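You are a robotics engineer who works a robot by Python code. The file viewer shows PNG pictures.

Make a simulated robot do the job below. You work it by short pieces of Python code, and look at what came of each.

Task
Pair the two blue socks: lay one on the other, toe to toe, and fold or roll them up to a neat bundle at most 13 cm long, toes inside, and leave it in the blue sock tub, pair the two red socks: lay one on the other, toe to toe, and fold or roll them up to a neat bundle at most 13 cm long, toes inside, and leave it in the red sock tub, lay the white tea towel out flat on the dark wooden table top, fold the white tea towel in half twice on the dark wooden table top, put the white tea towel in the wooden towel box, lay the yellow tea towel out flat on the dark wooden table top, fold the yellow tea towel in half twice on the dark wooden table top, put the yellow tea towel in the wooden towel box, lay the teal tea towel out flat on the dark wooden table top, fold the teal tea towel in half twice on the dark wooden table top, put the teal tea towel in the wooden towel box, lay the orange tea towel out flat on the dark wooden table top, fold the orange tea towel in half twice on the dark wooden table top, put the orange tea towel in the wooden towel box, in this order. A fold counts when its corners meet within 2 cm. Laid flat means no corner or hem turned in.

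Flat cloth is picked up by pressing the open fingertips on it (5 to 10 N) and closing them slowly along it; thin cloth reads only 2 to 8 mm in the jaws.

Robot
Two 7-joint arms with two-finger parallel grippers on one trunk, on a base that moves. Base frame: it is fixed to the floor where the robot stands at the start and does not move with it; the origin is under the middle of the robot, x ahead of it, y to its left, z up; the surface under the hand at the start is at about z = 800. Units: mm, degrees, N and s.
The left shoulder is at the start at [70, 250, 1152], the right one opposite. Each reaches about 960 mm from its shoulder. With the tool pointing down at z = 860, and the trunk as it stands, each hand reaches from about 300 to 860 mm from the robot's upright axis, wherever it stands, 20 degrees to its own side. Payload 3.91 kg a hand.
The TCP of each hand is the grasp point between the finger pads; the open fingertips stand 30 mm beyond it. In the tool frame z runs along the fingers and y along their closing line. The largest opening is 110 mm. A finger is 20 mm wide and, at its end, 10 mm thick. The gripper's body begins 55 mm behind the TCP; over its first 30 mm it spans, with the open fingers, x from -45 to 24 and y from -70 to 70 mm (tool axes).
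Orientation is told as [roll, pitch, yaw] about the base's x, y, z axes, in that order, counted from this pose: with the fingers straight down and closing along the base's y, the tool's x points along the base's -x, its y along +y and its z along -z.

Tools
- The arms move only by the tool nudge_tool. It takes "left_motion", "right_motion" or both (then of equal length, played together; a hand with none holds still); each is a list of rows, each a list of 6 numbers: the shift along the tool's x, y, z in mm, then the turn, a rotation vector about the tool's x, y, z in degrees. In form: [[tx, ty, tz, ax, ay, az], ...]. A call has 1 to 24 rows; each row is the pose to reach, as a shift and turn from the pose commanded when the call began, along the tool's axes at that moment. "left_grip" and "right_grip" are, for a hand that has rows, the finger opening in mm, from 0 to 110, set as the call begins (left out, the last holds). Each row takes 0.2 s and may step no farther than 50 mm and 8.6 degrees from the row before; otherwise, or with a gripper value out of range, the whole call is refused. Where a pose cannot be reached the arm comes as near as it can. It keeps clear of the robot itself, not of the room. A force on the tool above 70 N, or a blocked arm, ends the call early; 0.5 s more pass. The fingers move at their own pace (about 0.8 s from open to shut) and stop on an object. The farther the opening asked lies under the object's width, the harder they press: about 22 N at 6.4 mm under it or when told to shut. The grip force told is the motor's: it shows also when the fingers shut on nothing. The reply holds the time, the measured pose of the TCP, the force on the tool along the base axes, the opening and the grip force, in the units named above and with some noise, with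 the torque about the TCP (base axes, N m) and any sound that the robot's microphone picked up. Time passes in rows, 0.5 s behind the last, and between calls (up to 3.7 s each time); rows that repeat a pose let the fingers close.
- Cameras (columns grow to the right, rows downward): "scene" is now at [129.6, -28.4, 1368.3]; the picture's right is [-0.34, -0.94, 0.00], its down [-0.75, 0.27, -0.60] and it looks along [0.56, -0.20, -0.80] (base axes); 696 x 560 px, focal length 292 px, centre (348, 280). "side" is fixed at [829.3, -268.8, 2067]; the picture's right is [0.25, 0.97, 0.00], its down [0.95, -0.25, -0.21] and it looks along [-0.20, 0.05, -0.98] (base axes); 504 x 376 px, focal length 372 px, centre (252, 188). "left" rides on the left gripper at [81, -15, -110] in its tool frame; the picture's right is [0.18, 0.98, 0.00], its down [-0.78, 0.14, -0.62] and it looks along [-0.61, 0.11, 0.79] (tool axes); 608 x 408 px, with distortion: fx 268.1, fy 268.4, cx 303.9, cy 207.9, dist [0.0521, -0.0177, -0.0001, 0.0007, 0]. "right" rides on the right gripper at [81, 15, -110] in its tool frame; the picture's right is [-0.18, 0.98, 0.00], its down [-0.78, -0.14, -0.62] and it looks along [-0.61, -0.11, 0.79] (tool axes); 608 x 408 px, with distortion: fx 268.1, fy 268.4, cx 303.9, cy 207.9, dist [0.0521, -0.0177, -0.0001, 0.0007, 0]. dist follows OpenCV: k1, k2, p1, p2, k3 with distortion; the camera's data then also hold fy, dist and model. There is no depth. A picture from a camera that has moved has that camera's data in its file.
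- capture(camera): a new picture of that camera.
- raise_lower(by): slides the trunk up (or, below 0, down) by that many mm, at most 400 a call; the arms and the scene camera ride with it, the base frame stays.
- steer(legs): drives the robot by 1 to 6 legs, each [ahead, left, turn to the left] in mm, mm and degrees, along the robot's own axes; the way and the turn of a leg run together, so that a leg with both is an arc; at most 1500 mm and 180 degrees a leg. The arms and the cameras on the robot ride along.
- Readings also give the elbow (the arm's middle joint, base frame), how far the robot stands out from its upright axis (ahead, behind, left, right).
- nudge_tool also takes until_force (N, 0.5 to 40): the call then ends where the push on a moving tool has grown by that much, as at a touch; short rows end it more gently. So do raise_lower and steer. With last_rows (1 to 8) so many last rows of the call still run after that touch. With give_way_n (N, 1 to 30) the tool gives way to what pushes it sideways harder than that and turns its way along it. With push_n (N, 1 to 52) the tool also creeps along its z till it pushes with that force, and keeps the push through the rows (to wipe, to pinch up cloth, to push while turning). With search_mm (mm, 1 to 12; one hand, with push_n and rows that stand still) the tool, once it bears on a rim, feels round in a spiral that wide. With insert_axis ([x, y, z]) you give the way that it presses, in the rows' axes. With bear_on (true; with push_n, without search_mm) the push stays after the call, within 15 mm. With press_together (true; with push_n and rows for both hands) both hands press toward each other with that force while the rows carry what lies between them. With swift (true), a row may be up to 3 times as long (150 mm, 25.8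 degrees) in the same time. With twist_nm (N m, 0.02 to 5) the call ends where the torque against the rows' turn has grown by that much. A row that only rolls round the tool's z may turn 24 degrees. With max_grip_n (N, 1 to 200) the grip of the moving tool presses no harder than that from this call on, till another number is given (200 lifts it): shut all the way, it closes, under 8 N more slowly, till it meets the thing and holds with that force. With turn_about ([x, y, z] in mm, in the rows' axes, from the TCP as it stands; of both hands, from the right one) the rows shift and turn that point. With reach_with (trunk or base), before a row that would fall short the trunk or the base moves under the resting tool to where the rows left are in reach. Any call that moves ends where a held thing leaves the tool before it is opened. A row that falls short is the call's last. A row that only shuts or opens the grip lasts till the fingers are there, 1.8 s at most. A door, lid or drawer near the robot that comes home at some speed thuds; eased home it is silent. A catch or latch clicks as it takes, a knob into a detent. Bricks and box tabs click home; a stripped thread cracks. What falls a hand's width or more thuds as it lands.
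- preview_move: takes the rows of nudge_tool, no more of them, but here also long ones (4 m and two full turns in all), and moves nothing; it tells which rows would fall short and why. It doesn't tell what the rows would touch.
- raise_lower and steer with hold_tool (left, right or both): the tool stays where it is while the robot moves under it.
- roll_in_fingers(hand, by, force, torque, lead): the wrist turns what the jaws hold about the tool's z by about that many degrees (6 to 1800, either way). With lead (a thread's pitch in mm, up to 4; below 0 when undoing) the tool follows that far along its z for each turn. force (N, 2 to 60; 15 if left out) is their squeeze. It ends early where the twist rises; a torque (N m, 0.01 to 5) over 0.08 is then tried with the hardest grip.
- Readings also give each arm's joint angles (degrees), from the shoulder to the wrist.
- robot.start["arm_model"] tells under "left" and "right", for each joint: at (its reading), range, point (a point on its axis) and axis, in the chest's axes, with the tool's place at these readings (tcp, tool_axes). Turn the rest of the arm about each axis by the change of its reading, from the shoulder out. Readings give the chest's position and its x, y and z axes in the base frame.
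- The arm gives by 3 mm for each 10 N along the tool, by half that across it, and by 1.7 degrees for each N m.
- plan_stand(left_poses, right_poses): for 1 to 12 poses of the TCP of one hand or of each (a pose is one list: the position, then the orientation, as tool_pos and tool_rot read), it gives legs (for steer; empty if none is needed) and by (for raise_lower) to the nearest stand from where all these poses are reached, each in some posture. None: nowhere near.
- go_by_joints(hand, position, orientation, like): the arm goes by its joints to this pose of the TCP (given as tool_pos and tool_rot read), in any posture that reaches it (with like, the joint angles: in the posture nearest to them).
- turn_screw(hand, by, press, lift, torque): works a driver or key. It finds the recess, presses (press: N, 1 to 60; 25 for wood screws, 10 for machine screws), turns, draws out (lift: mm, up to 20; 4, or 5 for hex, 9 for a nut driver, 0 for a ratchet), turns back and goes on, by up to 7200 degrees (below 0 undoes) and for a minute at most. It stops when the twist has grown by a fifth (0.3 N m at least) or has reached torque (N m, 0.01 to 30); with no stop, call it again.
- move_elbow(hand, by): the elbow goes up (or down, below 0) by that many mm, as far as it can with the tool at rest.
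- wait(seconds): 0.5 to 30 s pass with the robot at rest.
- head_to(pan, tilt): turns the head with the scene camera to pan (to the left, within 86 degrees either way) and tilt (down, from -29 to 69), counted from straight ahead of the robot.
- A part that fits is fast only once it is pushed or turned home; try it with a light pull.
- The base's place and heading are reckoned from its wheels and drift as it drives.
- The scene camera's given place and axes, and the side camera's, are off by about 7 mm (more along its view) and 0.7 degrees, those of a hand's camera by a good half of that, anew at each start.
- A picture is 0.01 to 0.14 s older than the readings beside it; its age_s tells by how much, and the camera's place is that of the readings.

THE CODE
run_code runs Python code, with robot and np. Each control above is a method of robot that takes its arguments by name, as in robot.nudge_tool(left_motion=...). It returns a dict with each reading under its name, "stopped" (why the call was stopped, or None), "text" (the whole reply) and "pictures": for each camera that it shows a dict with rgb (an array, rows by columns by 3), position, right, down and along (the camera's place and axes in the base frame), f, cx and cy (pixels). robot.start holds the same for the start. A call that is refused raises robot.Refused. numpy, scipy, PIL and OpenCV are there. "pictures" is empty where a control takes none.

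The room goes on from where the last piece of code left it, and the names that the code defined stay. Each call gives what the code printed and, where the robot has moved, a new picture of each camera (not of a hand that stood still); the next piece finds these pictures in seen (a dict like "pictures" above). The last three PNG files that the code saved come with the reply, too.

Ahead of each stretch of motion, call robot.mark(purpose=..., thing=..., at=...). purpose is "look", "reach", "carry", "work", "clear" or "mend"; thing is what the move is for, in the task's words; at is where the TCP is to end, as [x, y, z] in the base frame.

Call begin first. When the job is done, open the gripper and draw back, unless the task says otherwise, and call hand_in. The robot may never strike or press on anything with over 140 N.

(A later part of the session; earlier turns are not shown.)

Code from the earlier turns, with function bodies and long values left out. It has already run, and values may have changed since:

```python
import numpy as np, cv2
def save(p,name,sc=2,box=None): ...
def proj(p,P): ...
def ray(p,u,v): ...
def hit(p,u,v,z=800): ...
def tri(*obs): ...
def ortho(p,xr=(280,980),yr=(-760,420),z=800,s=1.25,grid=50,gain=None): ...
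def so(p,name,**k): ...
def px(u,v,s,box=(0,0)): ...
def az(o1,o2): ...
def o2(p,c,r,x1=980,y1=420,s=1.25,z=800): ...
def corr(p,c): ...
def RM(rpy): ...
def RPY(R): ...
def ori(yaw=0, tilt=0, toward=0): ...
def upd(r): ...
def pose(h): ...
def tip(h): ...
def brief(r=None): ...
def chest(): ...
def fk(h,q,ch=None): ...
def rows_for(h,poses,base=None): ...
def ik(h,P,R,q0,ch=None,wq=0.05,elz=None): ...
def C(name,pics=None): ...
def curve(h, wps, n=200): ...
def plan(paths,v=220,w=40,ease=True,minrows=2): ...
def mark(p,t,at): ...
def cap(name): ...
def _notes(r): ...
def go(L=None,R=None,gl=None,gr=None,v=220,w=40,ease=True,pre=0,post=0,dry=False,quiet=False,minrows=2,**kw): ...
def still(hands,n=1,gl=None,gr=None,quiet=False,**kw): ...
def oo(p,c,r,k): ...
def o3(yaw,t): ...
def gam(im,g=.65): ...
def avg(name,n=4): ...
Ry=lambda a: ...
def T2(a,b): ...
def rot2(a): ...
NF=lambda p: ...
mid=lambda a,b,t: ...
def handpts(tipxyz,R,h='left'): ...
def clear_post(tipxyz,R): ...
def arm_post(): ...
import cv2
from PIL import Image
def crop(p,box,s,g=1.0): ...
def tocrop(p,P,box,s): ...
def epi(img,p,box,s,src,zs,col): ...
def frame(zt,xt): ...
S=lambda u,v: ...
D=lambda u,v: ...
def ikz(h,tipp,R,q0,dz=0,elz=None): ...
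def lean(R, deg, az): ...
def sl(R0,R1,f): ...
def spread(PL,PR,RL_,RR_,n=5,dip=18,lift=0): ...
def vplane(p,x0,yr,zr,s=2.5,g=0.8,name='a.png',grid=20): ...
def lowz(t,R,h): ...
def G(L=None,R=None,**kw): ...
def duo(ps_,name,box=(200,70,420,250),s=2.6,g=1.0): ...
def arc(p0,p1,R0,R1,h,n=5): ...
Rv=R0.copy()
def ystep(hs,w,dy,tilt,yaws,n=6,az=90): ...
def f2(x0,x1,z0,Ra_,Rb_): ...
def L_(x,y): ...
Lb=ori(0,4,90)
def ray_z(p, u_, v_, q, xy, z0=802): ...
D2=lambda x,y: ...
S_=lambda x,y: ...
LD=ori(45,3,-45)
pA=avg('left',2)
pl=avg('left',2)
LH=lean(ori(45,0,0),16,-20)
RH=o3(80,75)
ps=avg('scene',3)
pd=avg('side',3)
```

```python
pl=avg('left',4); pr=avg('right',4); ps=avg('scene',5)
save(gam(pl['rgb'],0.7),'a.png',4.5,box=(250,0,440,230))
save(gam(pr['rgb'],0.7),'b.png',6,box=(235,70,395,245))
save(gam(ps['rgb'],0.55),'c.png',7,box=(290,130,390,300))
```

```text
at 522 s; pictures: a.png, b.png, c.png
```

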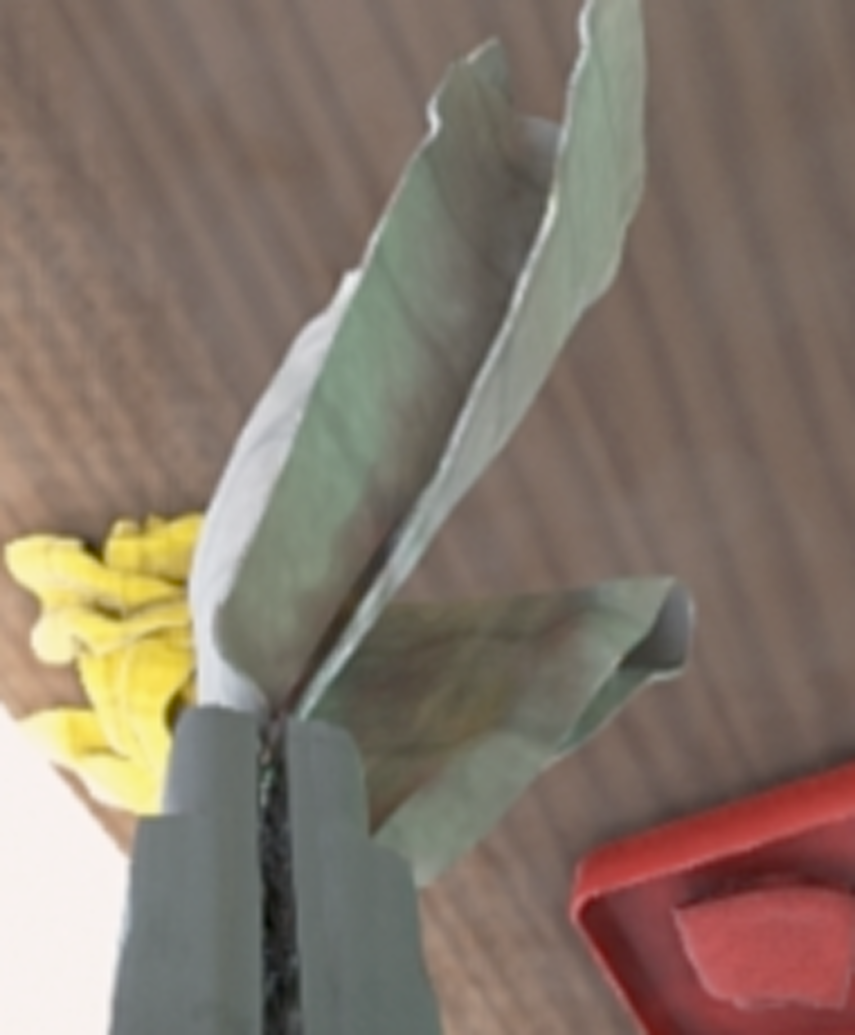

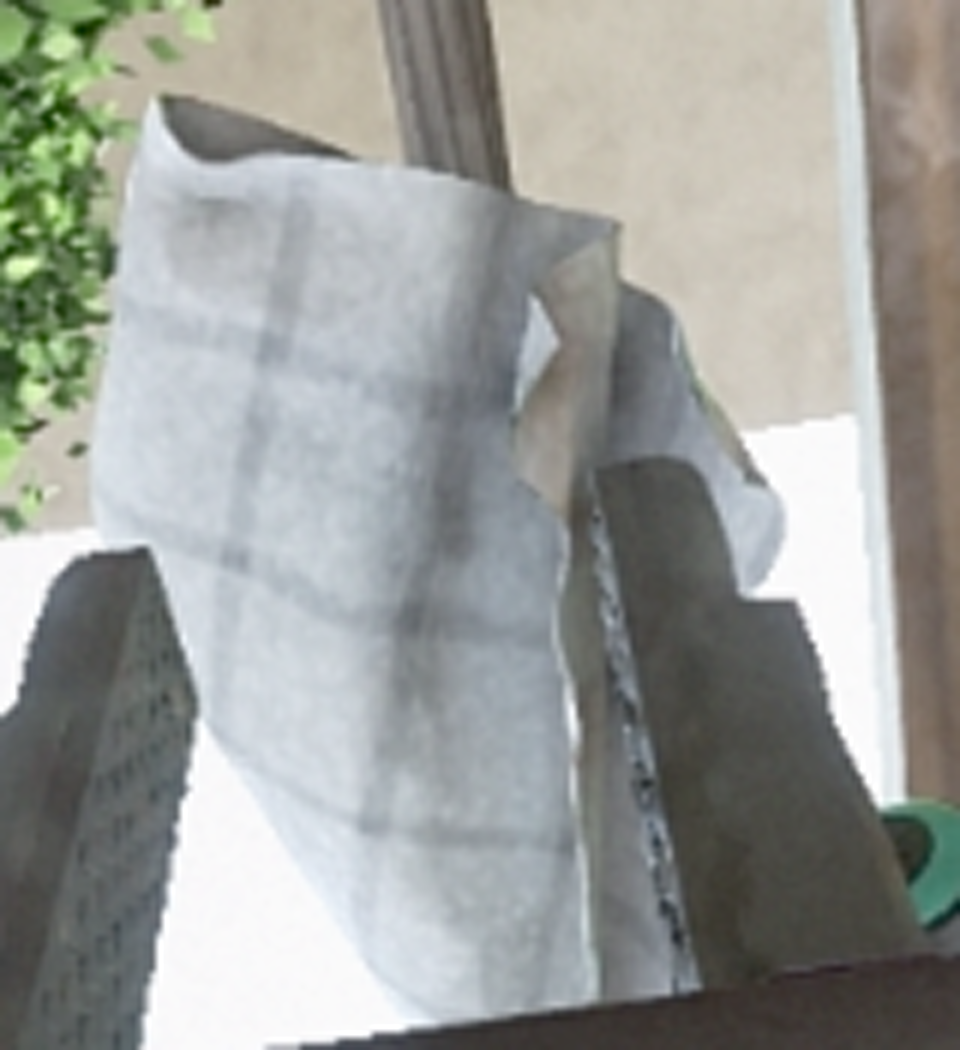

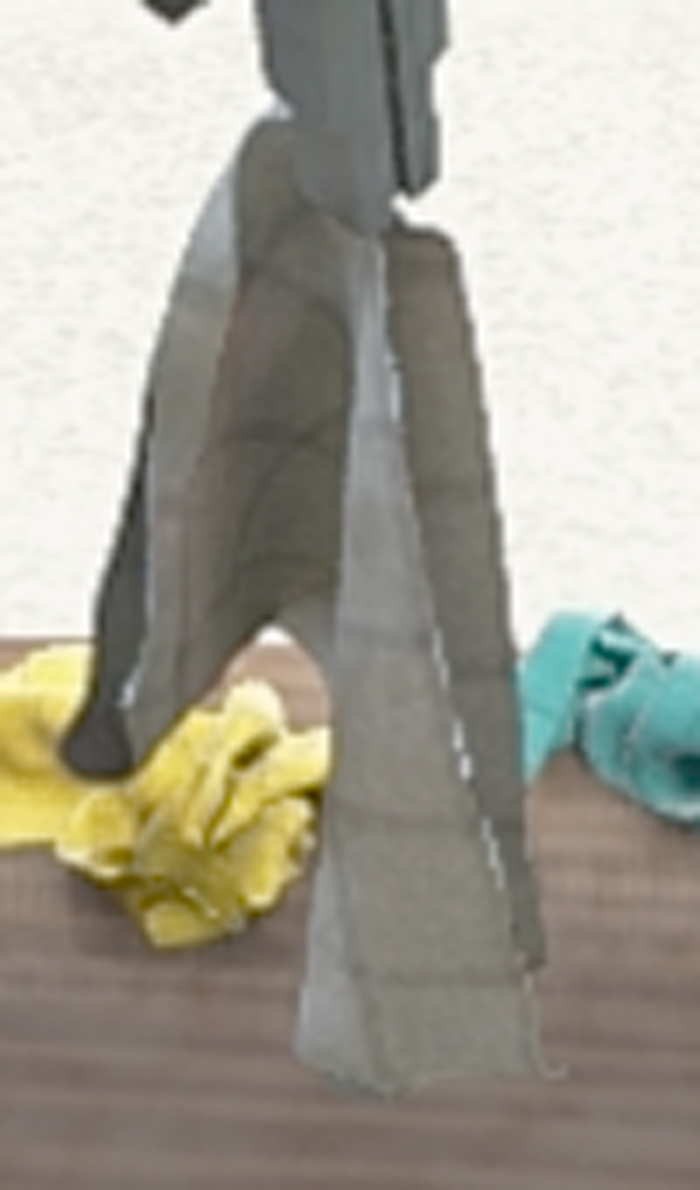

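```python
pd=avg('side',6)
print('A',tri((pl,360,8.9),(pr,337.5,107),(ps,367.6,267.9)), tri((pl,360,8.9),(pr,337.5,107)))
print('B',tri((pr,365.8,153),(ps,370.7,283.6)), tri((pr,339,117),(ps,345,286)))
box=(330,240,390,300); s=14
img=crop(ps,box,s,0.5).copy()
for (u_,v2),col in [((337.5,107),(255,0,0)),((323.5,118),(0,255,0)),((365.8,153),(0,0,255)),((347,122),(255,255,0))]:
    epi(img,ps,box,s,(pr,u_,v2),[980,990,1000,1010,1020,1030,1040],col)
Image.fromarray(img).save('a.png')
box=(215,125,265,175); s=16
img=crop(pd,box,s,1.2).copy()
for (u_,v2),col in [((337.5,107),(255,0,0)),((323.5,118),(0,255,0)),((365.8,153),(0,0,255)),((347,122),(255,255,0))]:
    epi(img,pd,box,s,(pr,u_,v2),[980,990,1000,1010,1020,1030,1040],col)
Image.fromarray(img).save('b.png')
```

```text
A (array([ 515.1, -239.9, 1019. ]), [2.1084823032454842, 15.877191028626752, 17.354794524228957]) (array([ 509.6, -237.6, 1008.5]), [5.422054687606718, 5.422054687606693])
B (array([ 475.2, -246.5, 1053.4]), [5.161581586218047, 5.161581586218044]) (array([ 501.5, -199.1, 1016.6]), [7.955667382809371, 7.955667382809175])
at 522 s; pictures: a.png, b.png
```

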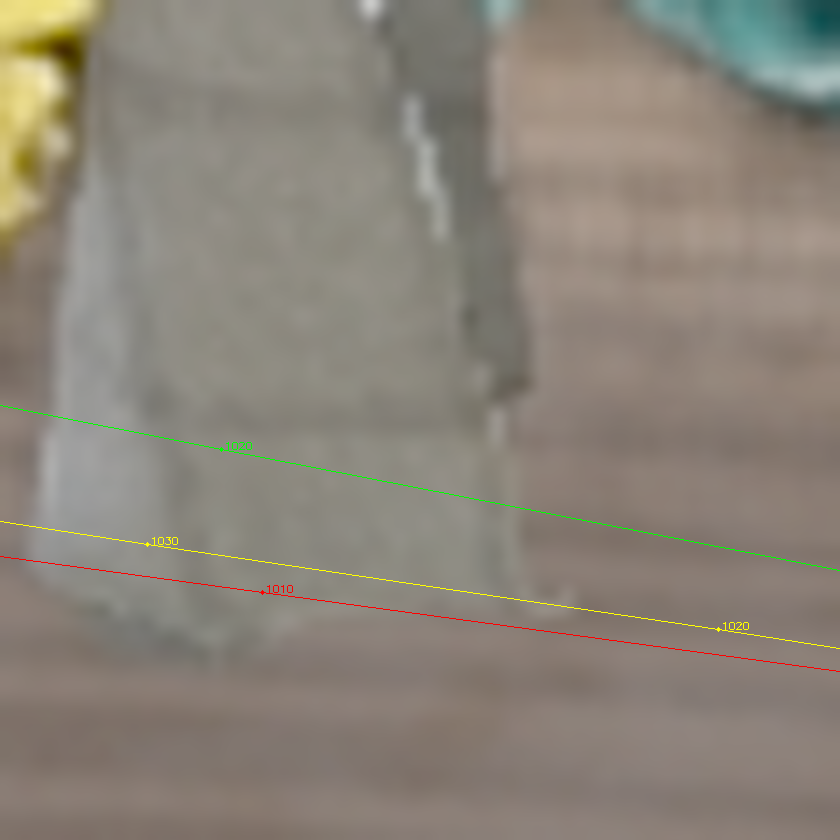

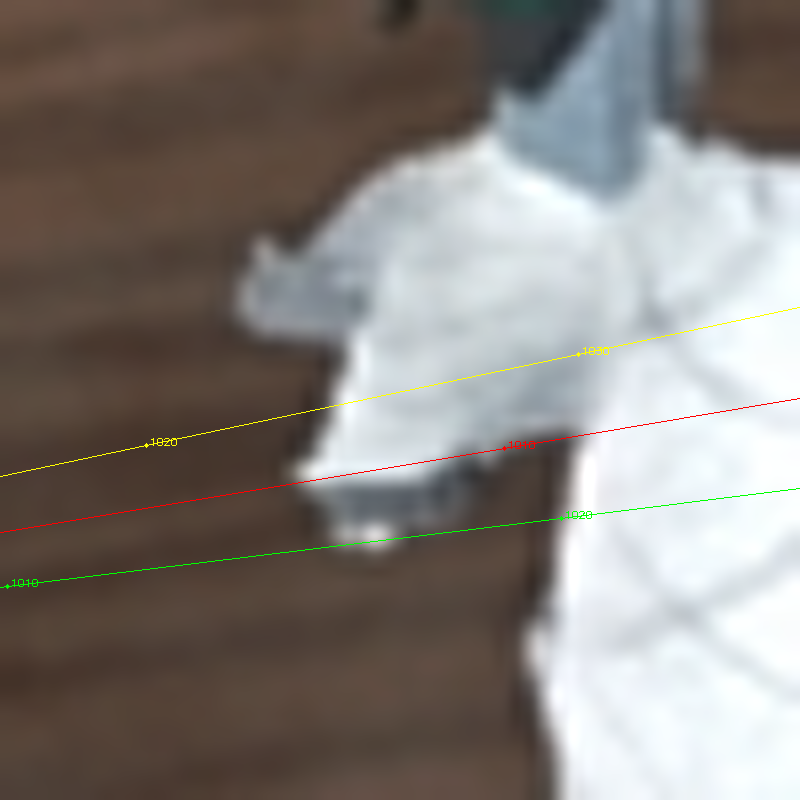

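```python
ps2=avg('scene',3); pd2=avg('side',3); pr2=avg('right',3); pl2=avg('left',3)
print('B',tri((ps,370.7,283.0),(pd,231.3,140)))
print('A',tri((ps,367.6,267.9),(pd,233.5,154.3)), tri((ps,367.6,267.9),(pd,238,158.5)))
for q in [(490,-235,1020),(515,-235,1015),(530,-235,1015)]:
    print(q,np.round(proj(pr2,np.array(q,float))),np.round(proj(pl2,np.array(q,float))))
Image.fromarray(np.hstack([crop(pr,(235,70,395,245),3,0.7),crop(pr2,(235,70,395,245),3,0.7)])).save('a.png')
Image.fromarray(np.hstack([crop(ps,(310,230,390,300),6,0.6),crop(ps2,(310,230,390,300),6,0.6)])).save('b.png')
```

```text
B (array([ 472.7, -242. , 1050.6]), [3.6415723731359253, 3.641572373136021])
A (array([ 514.7, -242.2, 1045. ]), [0.3309033042988029, 0.3309033042988542]) (array([ 526. , -237.9, 1033. ]), [5.191349502087983, 5.191349502088043])
(490, -235, 1020) [353. 117.] [382.  -4.]
(515, -235, 1015) [328. 116.] [361.  13.]
(530, -235, 1015) [315. 118.] [349.  22.]
at 522 s; pictures: a.png, b.png
```

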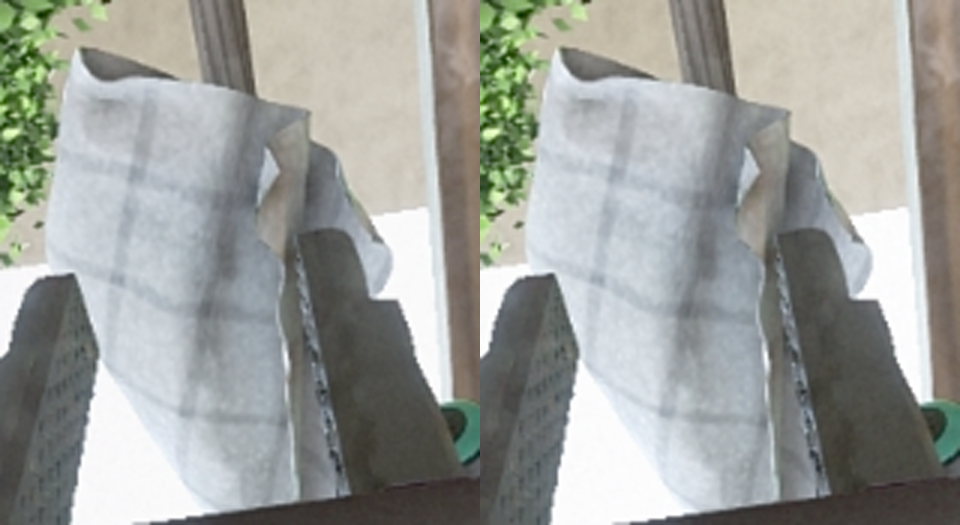

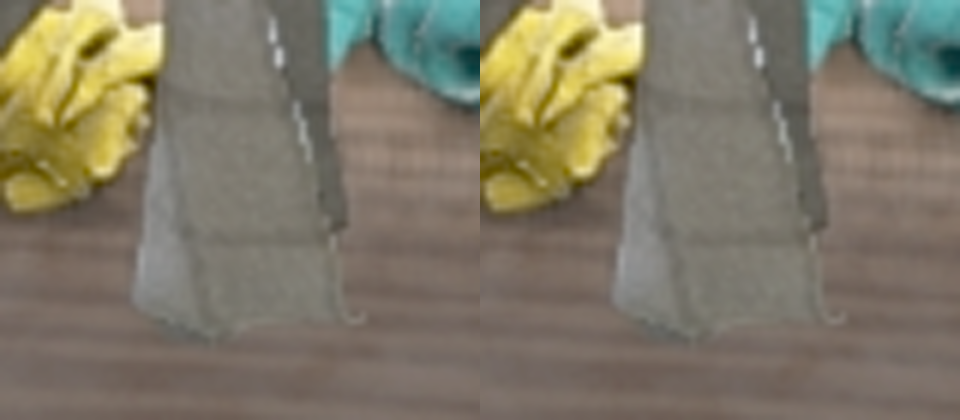

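```python
mark('mend','white tea towel',(488,-220,1066))
r=G(R=[((485,-330,1070),RH),((480,-272,1080),RH)],gr=30,v=150)
pr=avg('right',3); ps=avg('scene',3)
img=crop(pr,(220,60,400,240),5,0.7).copy()
for q in [(488,-220,1066),(473,-244,1051),(485,-240,1040),(515,-242,1045)]:
    cv2.circle(img,tocrop(pr,np.array(q,float),(220,60,400,240),5),5,(255,0,0),1)
Image.fromarray(img).save('a.png')
save(gam(ps['rgb'],0.6),'b.png',8,box=(310,220,430,310))
```

```text
t 523.3 stopped None
  left tcp [ 535.2 -189.  1288.6] tip [ 543.  -191.6 1259.8] rot [-14.3  -7.1  45.6] F [0.1 0.1 0.1] w 2.1 g 22.7 
      q [106.4  21.4 -75.1 101.8  95.  -99.7 126.6] el [ 433.1  179.2 1360.9]
  right tcp [ 475.2 -300.5 1087.7] tip [ 480.2 -272.  1079.8] rot [  0.5 -74.7  79.5] F [ 1.3 -0.2  0.4] w 30.4 g 0.0 
      q [ 71.3  63.6 -87.4 126.  135.6 -18.7 -64. ] el [ 256.1 -798.  1187. ]
at 523 s; pictures: scene, right, side, a.png, b.png
```

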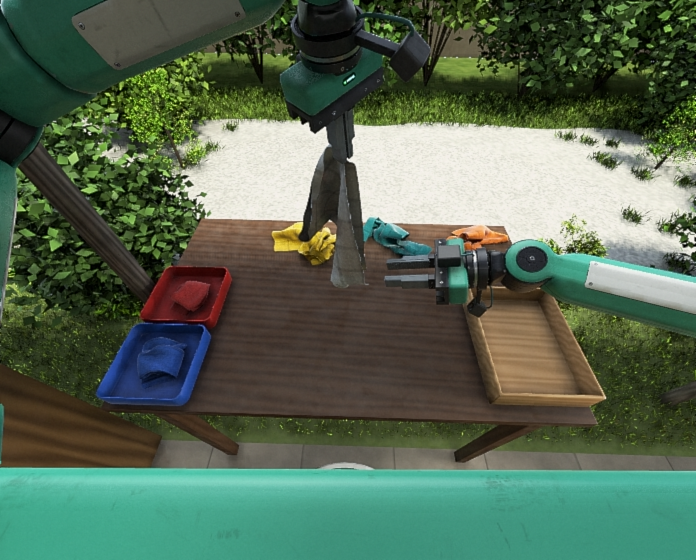

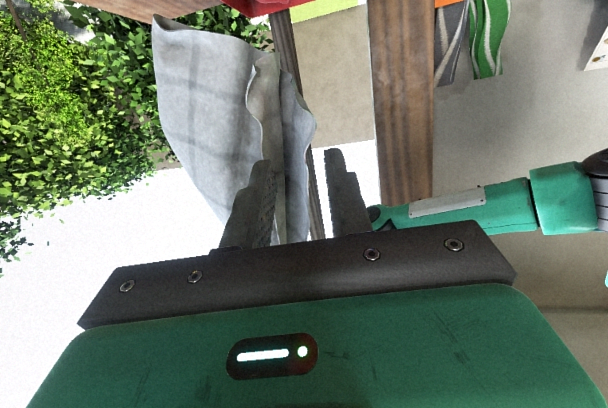

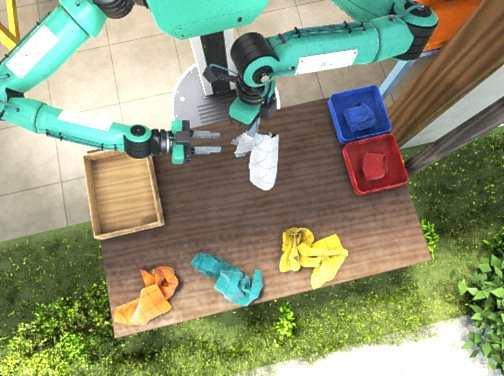

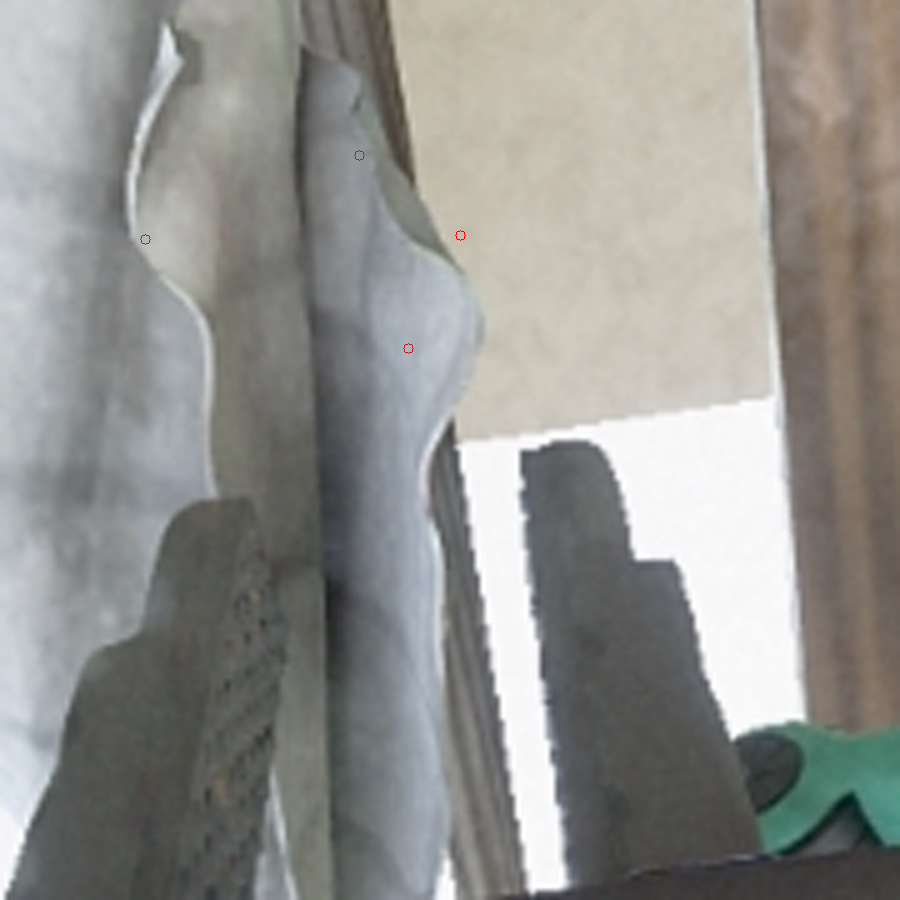

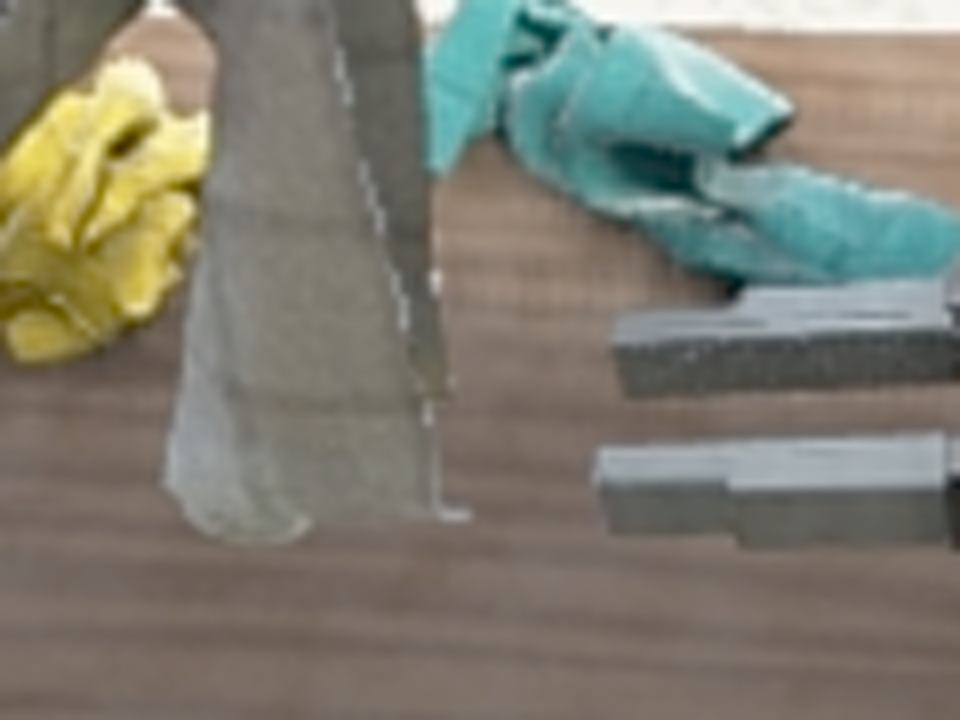

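```python
print('tip',tri((pr,291,80.5),(pr2,347,122.5)),tri((pr,291,80.5),(pr2,347,122.5),(ps,368.7,284.3)))
print('ridge',tri((pr,316.5,125),(pr2,365.8,156)))
print('hem up',[hit(pr,305,155,z).round() for z in (1060,1070,1080,1090)])
print('A tip',tri((pr,256,72),(pr2,327.5,128)))
```

```text
tip (array([ 500.7, -177.2, 1031.7]), [0.3155373052680618, 0.31553730526813634]) (array([ 489.1, -242. , 1028.7]), [7.984921928753772, 8.231474888388568, 2.502628868208668])
ridge (array([ 479. , -212.3, 1067.2]), [1.877801940909158, 1.8778019409091298])
hem up [array([ 458., -339., 1060.]), array([ 470., -292., 1070.]), array([ 482., -244., 1080.]), array([ 494., -197., 1090.])]
A tip (array([ 517.4, -217. , 1026.6]), [4.196127216315135, 4.19612721631509])
at 523 s; pictures: none, as the robot has not moved
```

```python
RH=pose('right')[1]
r=G(R=[((479,-258,1054),RH),((486,-218,1042),RH)],v=70,quiet=True)
pA=avg('right',2)
r=still(['right'],1,gr=0)
pr=avg('right',3); ps=avg('scene',3)
duo([pA,pr],'a.png',g=0.7)
save(gam(ps['rgb'],0.6),'b.png',8,box=(310,220,430,310))
```

```text
t 526.5 stopped None
  left tcp [ 535.5 -188.5 1288.4] tip [ 543.3 -191.2 1259.5] rot [-14.3  -7.   45.6] F [0.1 0.1 0.1] w 2.1 g 21.9 
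      q [106.3  21.5 -75.2 101.9  94.9 -99.6 126.7] el [ 433.   180.1 1362. ]
  right tcp [ 481.6 -246.3 1049.7] tip [ 486.7 -217.8 1041.9] rot [ -0.6 -74.9  80.5] F [ 1.1 -0.2  0.2] w 1.8 g 22.2 
      q [ 72.5  54.4 -94.9 122.9 131.2 -10.2 -62.9] el [ 307.  -761.8 1174. ]
at 527 s; pictures: scene, right, side, a.png, b.png
```

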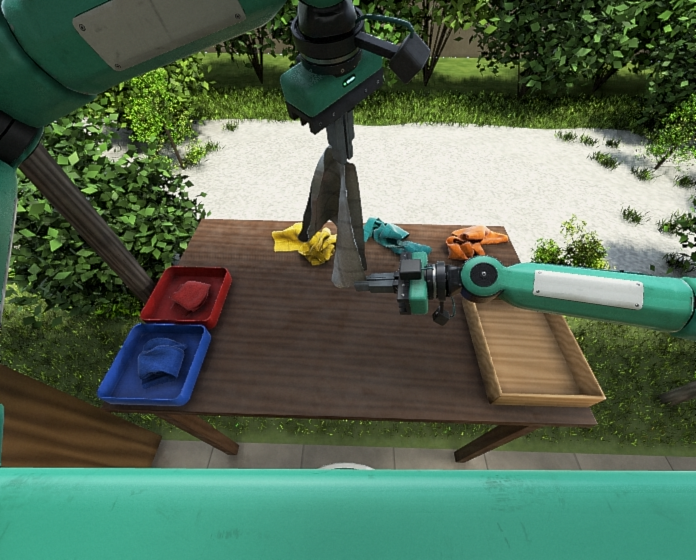

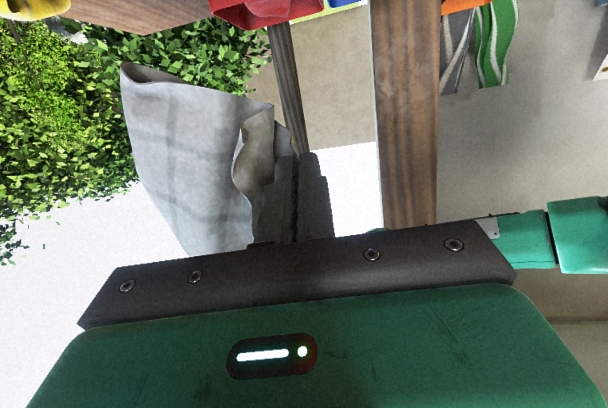

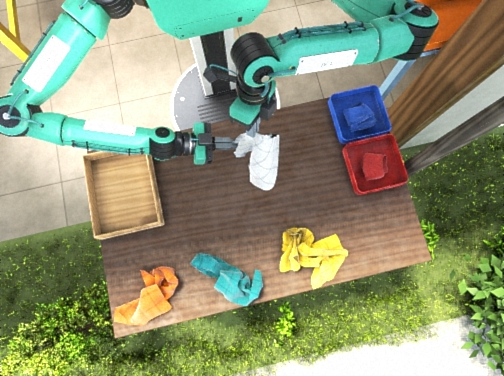

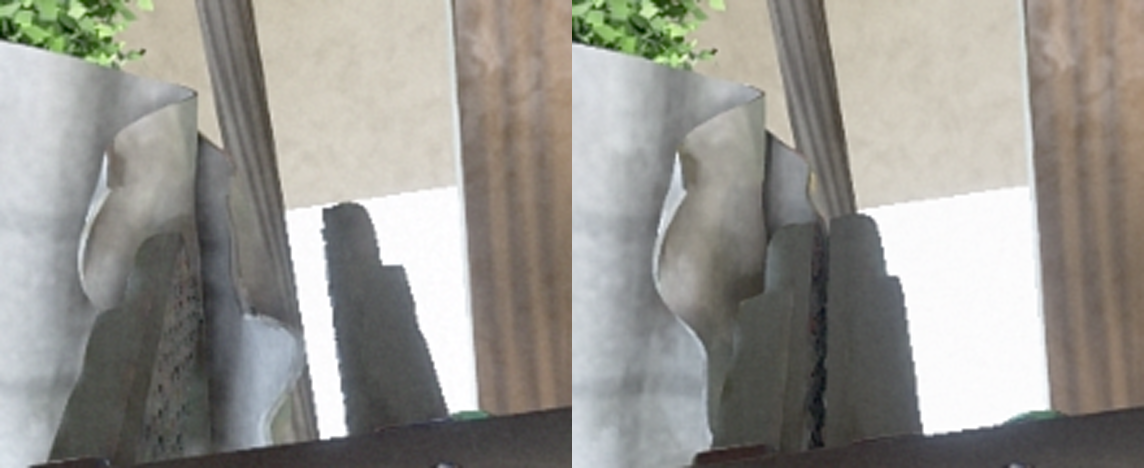

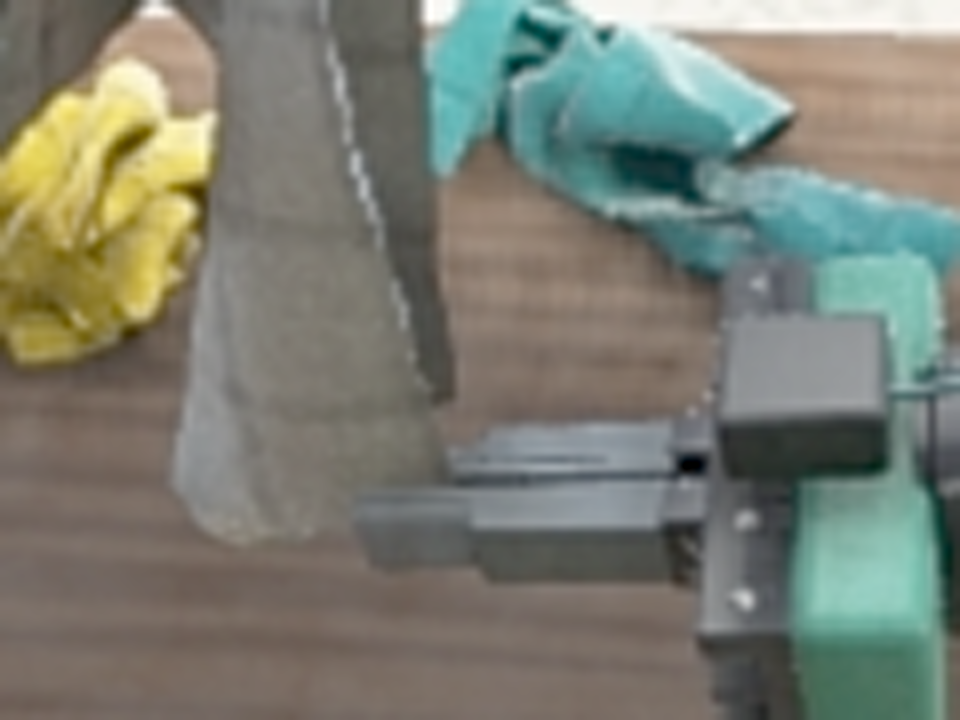

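```python
RT=ori(90,18,35)
LHz=o3(-80,75)
mark('mend','white tea towel',(545,-240,1262))
Lm=lean(ori(10,0,0),30,-80)
WL,WR=spread((545,-90,1120),(535,-255,1235),Lm,ori(88,25,60),n=4,dip=10)
r=G(L=WL,R=WR,v=200,w=45,quiet=True)
r=G(L=[((535,-50,1100),sl(Lm,LHz,.3)),((520,-10,1060),sl(Lm,LHz,.75)),((515,-20,1040),LHz)],R=[((540,-252,1250),None),((545,-248,1262),RT),((545,-248,1263),RT)],gl=42,v=200,w=50)
upd(robot.wait(seconds=1.5))
ps=avg('scene',3); pd=avg('side',3); pl=avg('left',3)
save(gam(ps['rgb'],0.65),'a.png',4,box=(250,100,470,380))
save(gam(pd['rgb'],1.3),'b.png',8,box=(190,110,310,220))
```

```text
t 533.6 stopped None
  left tcp [ 510.4    7.8 1047.9] tip [ 515.5  -20.7 1040.1] rot [  1.1 -75.  -81. ] F [-0.6  1.6  1.2] w 42.1 g 0.0 
      q [ 33.5  66.  -46.1 114.2 135.9 -41.9 -74.3] el [ 179.  411. 1111.]
  right tcp [ 536.5 -253.7 1291.6] tip [ 544.1 -248.4 1263. ] rot [-14.9 -10.   91.8] F [ 0.1  0.1 -0.5] w 1.8 g 21.5 
      q [ 138.2   27.5 -114.7  105.8  120.8  -66.2  -22. ] el [ 317.8 -617.  1516. ]
at 537 s; pictures: scene, right, left, side, a.png, b.png
```

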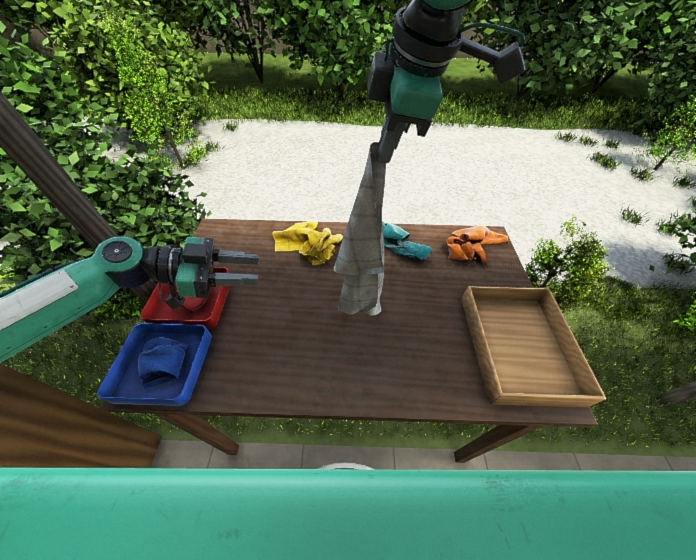

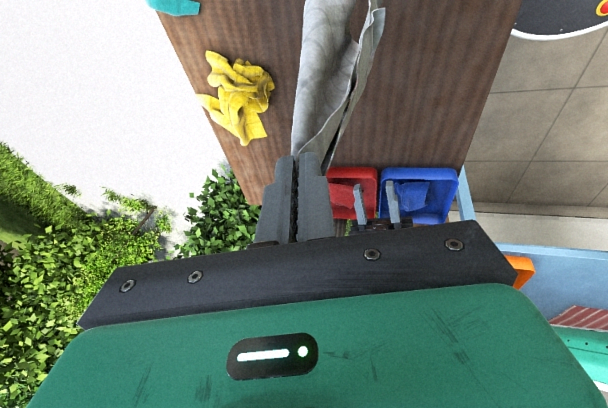

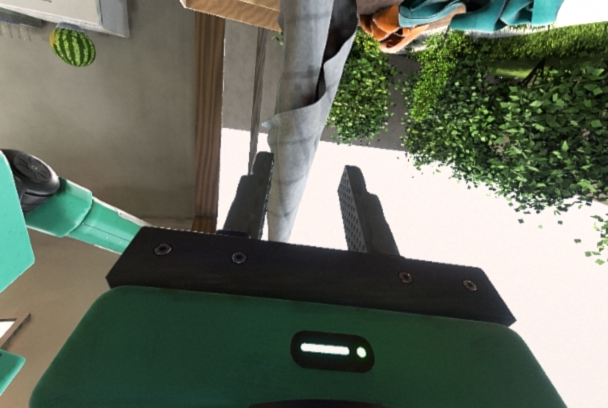

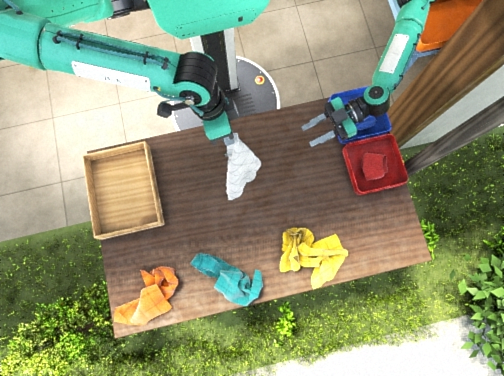

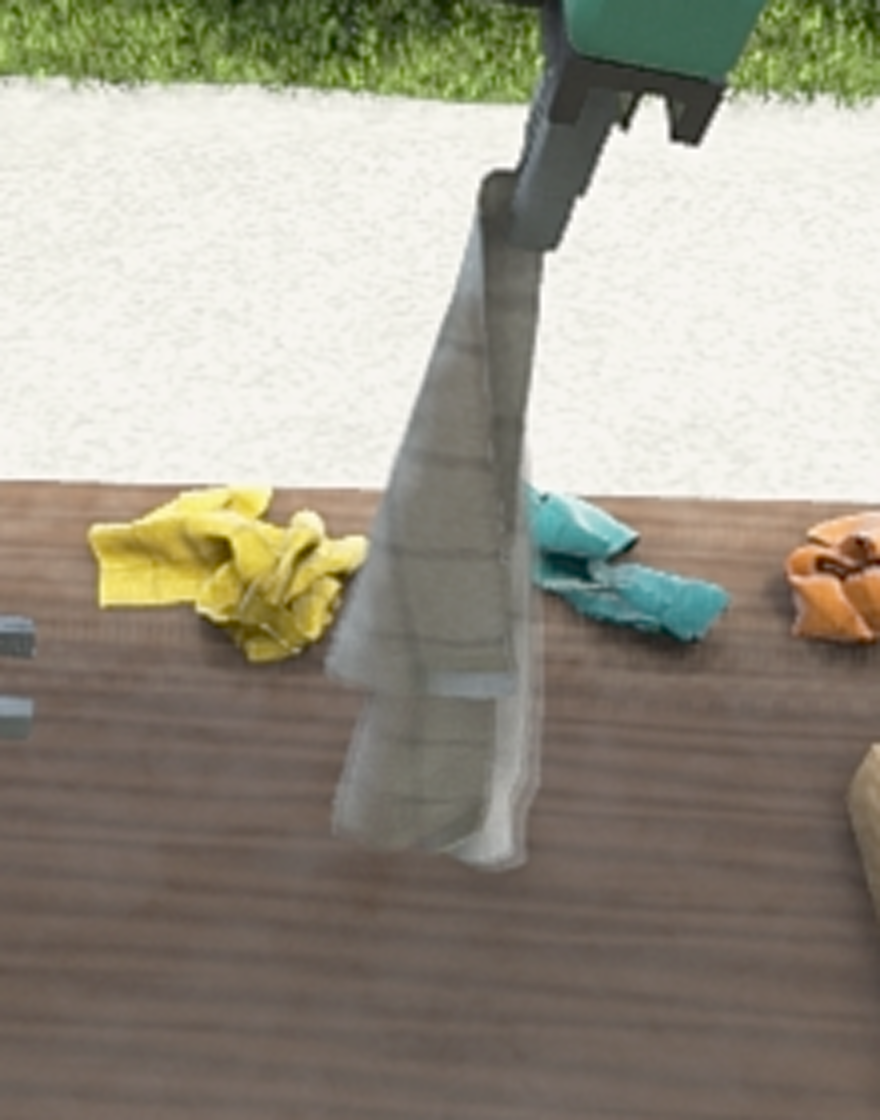

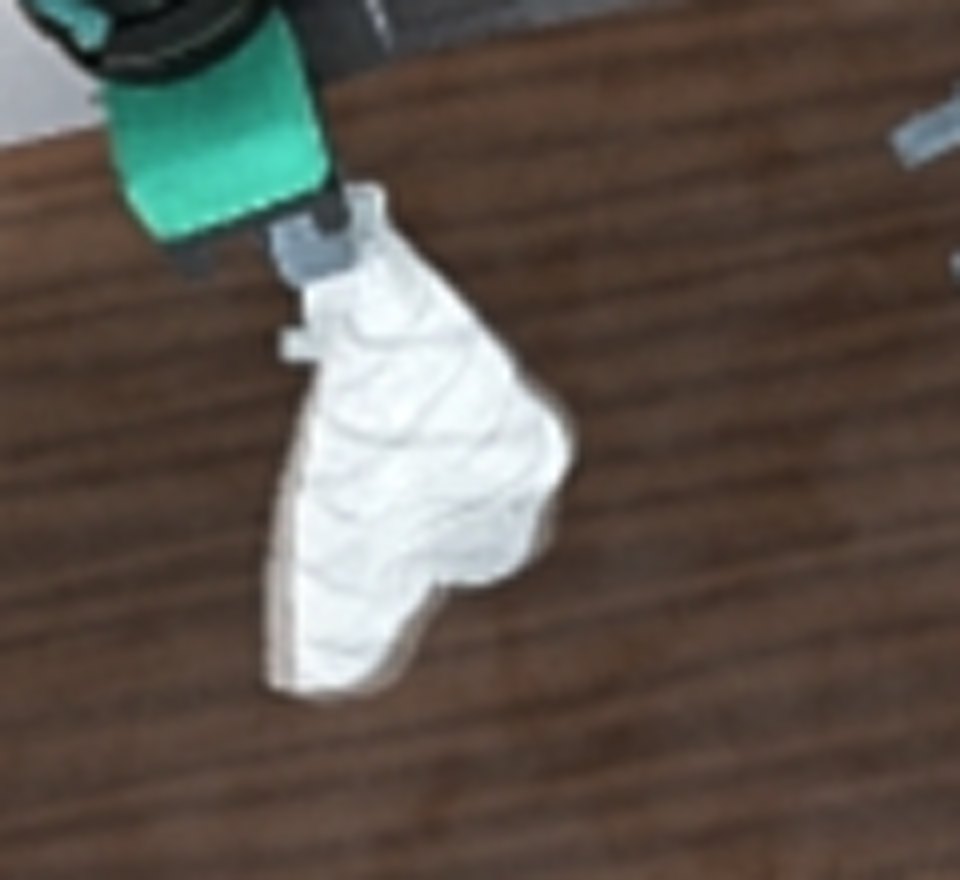

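```python
RT2=ori(-50,16,10); LHz=o3(-52,75)
mark('reach','white tea towel',(480,-110,1045))
r=G(R=[((550,-248,1263),ori(20,17,20)),((555,-248,1263),RT2)],L=[((495,-60,1045),sl(pose('left')[1],LHz,.5)),((475,-100,1050),LHz)],v=150,w=45)
upd(robot.wait(seconds=2.5))
ps=avg('scene',2); pd=avg('side',2); pl=avg('left',2)
save(gam(ps['rgb'],0.65),'a.png',5,box=(280,130,440,330))
save(gam(pd['rgb'],1.3),'b.png',8,box=(190,110,310,220))
save(gam(pl['rgb'],0.7),'c.png',4,box=(200,0,420,240))
```

```text
t 542.0 stopped None
  left tcp [ 456.5  -76.6 1058.4] tip [ 474.3  -99.4 1050.5] rot [ -0.5 -74.8 -51.5] F [-0.2  1.   0.9] w 42.1 g 0.1 
      q [ 23.1  60.  -45.6 139.6  30.9 -27.3  27.8] el [ 167.   391.2 1061.1]
  right tcp [ 547.5 -249.2 1292.8] tip [ 555.7 -247.7 1264. ] rot [ 14.2  -7.8 -51.2] F [-0.3 -0.1 -0.3] w 1.8 g 21.9 
      q [ 145.9   19.  -125.1  102.6  126.9  -63.9  114.1] el [ 295.  -562.9 1562.1]
at 545 s; pictures: scene, right, left, side, a.png, b.png, c.png
```

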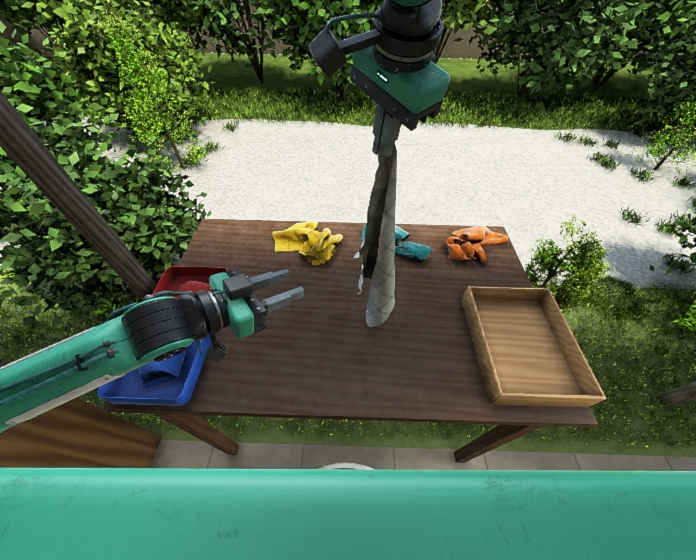

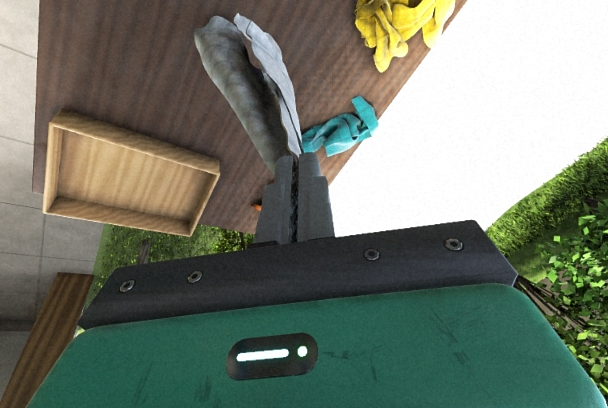

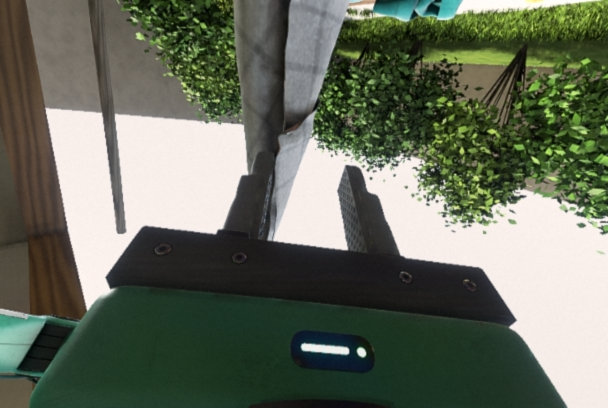

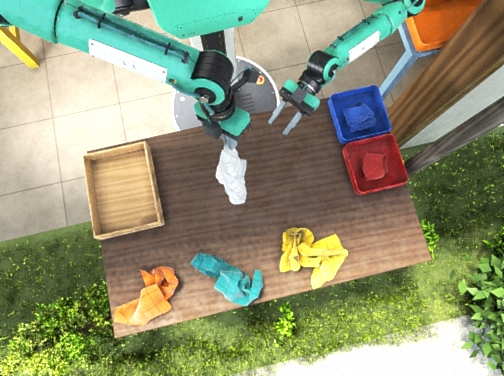

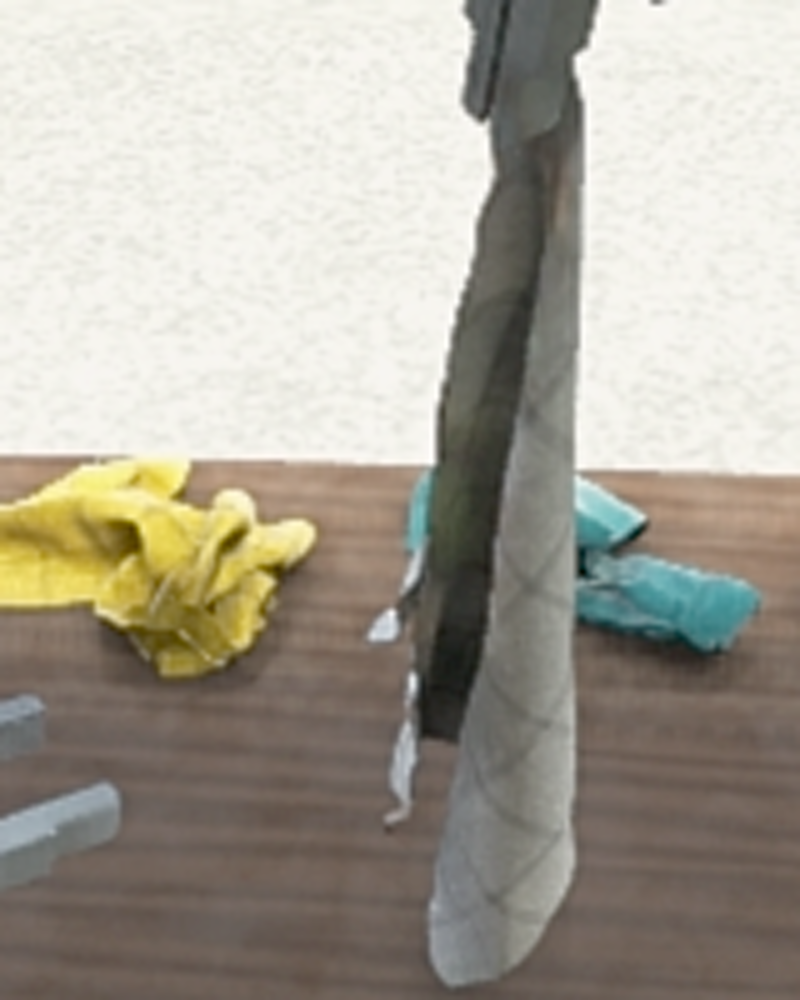

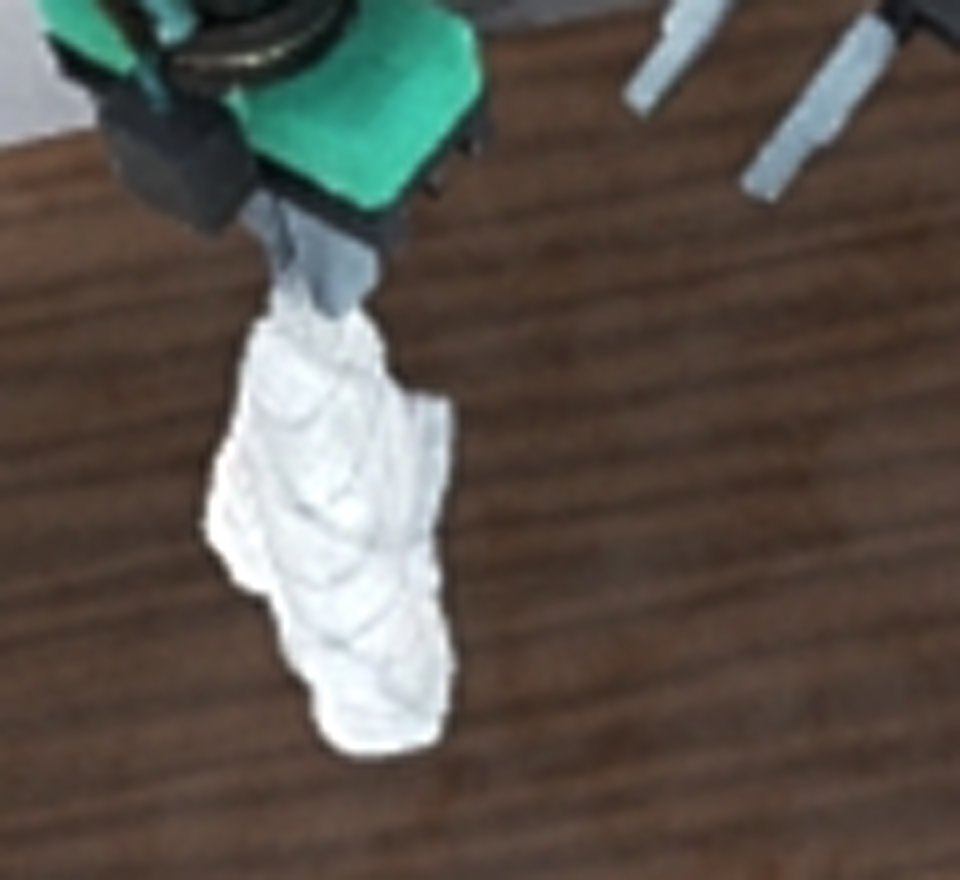

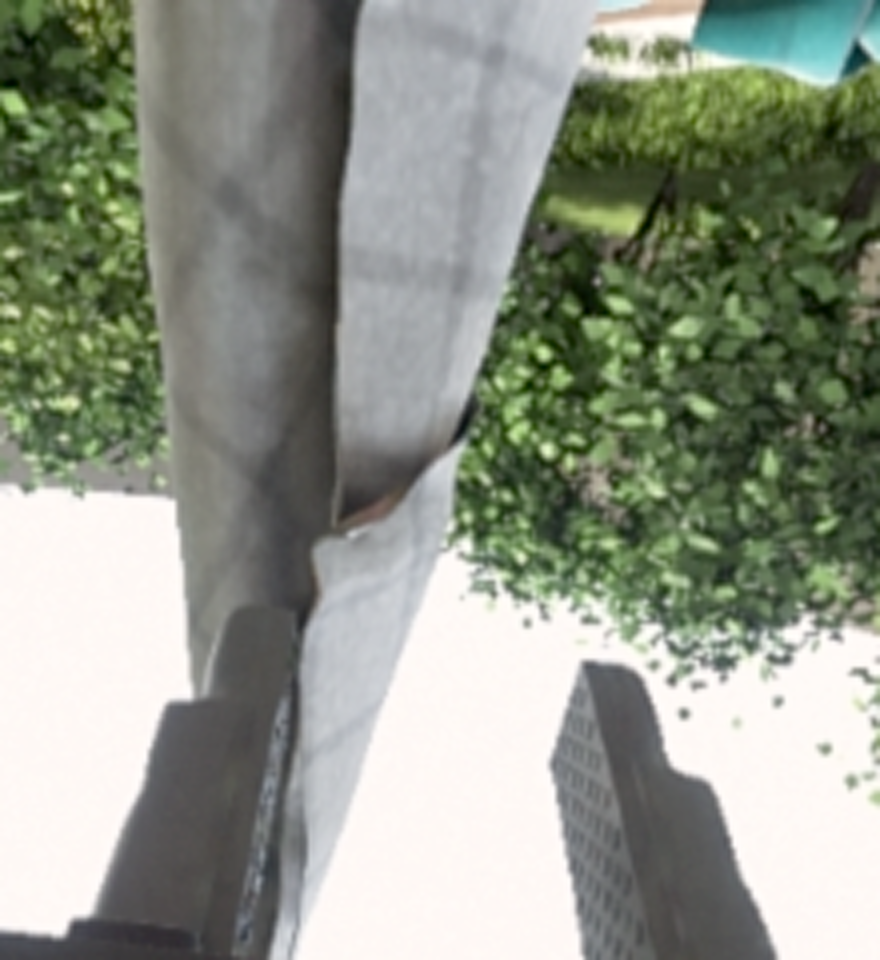

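```python
ps=avg('scene',3); pd=avg('side',3); pl=avg('left',3); pr=avg('right',3)
print('tip',tri((ps,353.6,257.6),(pd,246.3,159.6),(pl,288,133.7),(pr,238,13)))
print('crease',tri((ps,359.5,254),(pd,241,159.5),(pl,279,136)))
print('far end of side edge',tri((pl,318,102),(pd,246,193)), tri((pl,318,102),(ps,362,233)))
print('long edge',tri((pl,286,60),(ps,362,268)))
save(gam(pr['rgb'],0.8),'a.png',6,box=(185,0,335,170))
save(gam(pl['rgb'],0.7),'b.png',8,box=(250,80,350,190))
save(gam(ps['rgb'],0.6),'c.png',12,box=(340,220,400,300))
```

```text
tip (array([ 537. , -212. , 1045.3]), [4.4638985954397565, 2.5045245673163397, 5.118266774565661, 10.020121074758244])
crease (array([ 541. , -225. , 1052.9]), [3.749446295961015, 3.571231678258594, 3.5124007839114206])
far end of side edge (array([ 619.2, -241.3, 1008.4]), [9.435985342921203, 9.435985342921036]) (array([ 625.5, -242. , 1019.8]), [16.865533290301002, 16.865533290300775])
long edge (array([ 559. , -237.7,  981.5]), [10.974298317978997, 10.974298317979057])
at 545 s; pictures: a.png, b.png, c.png
```

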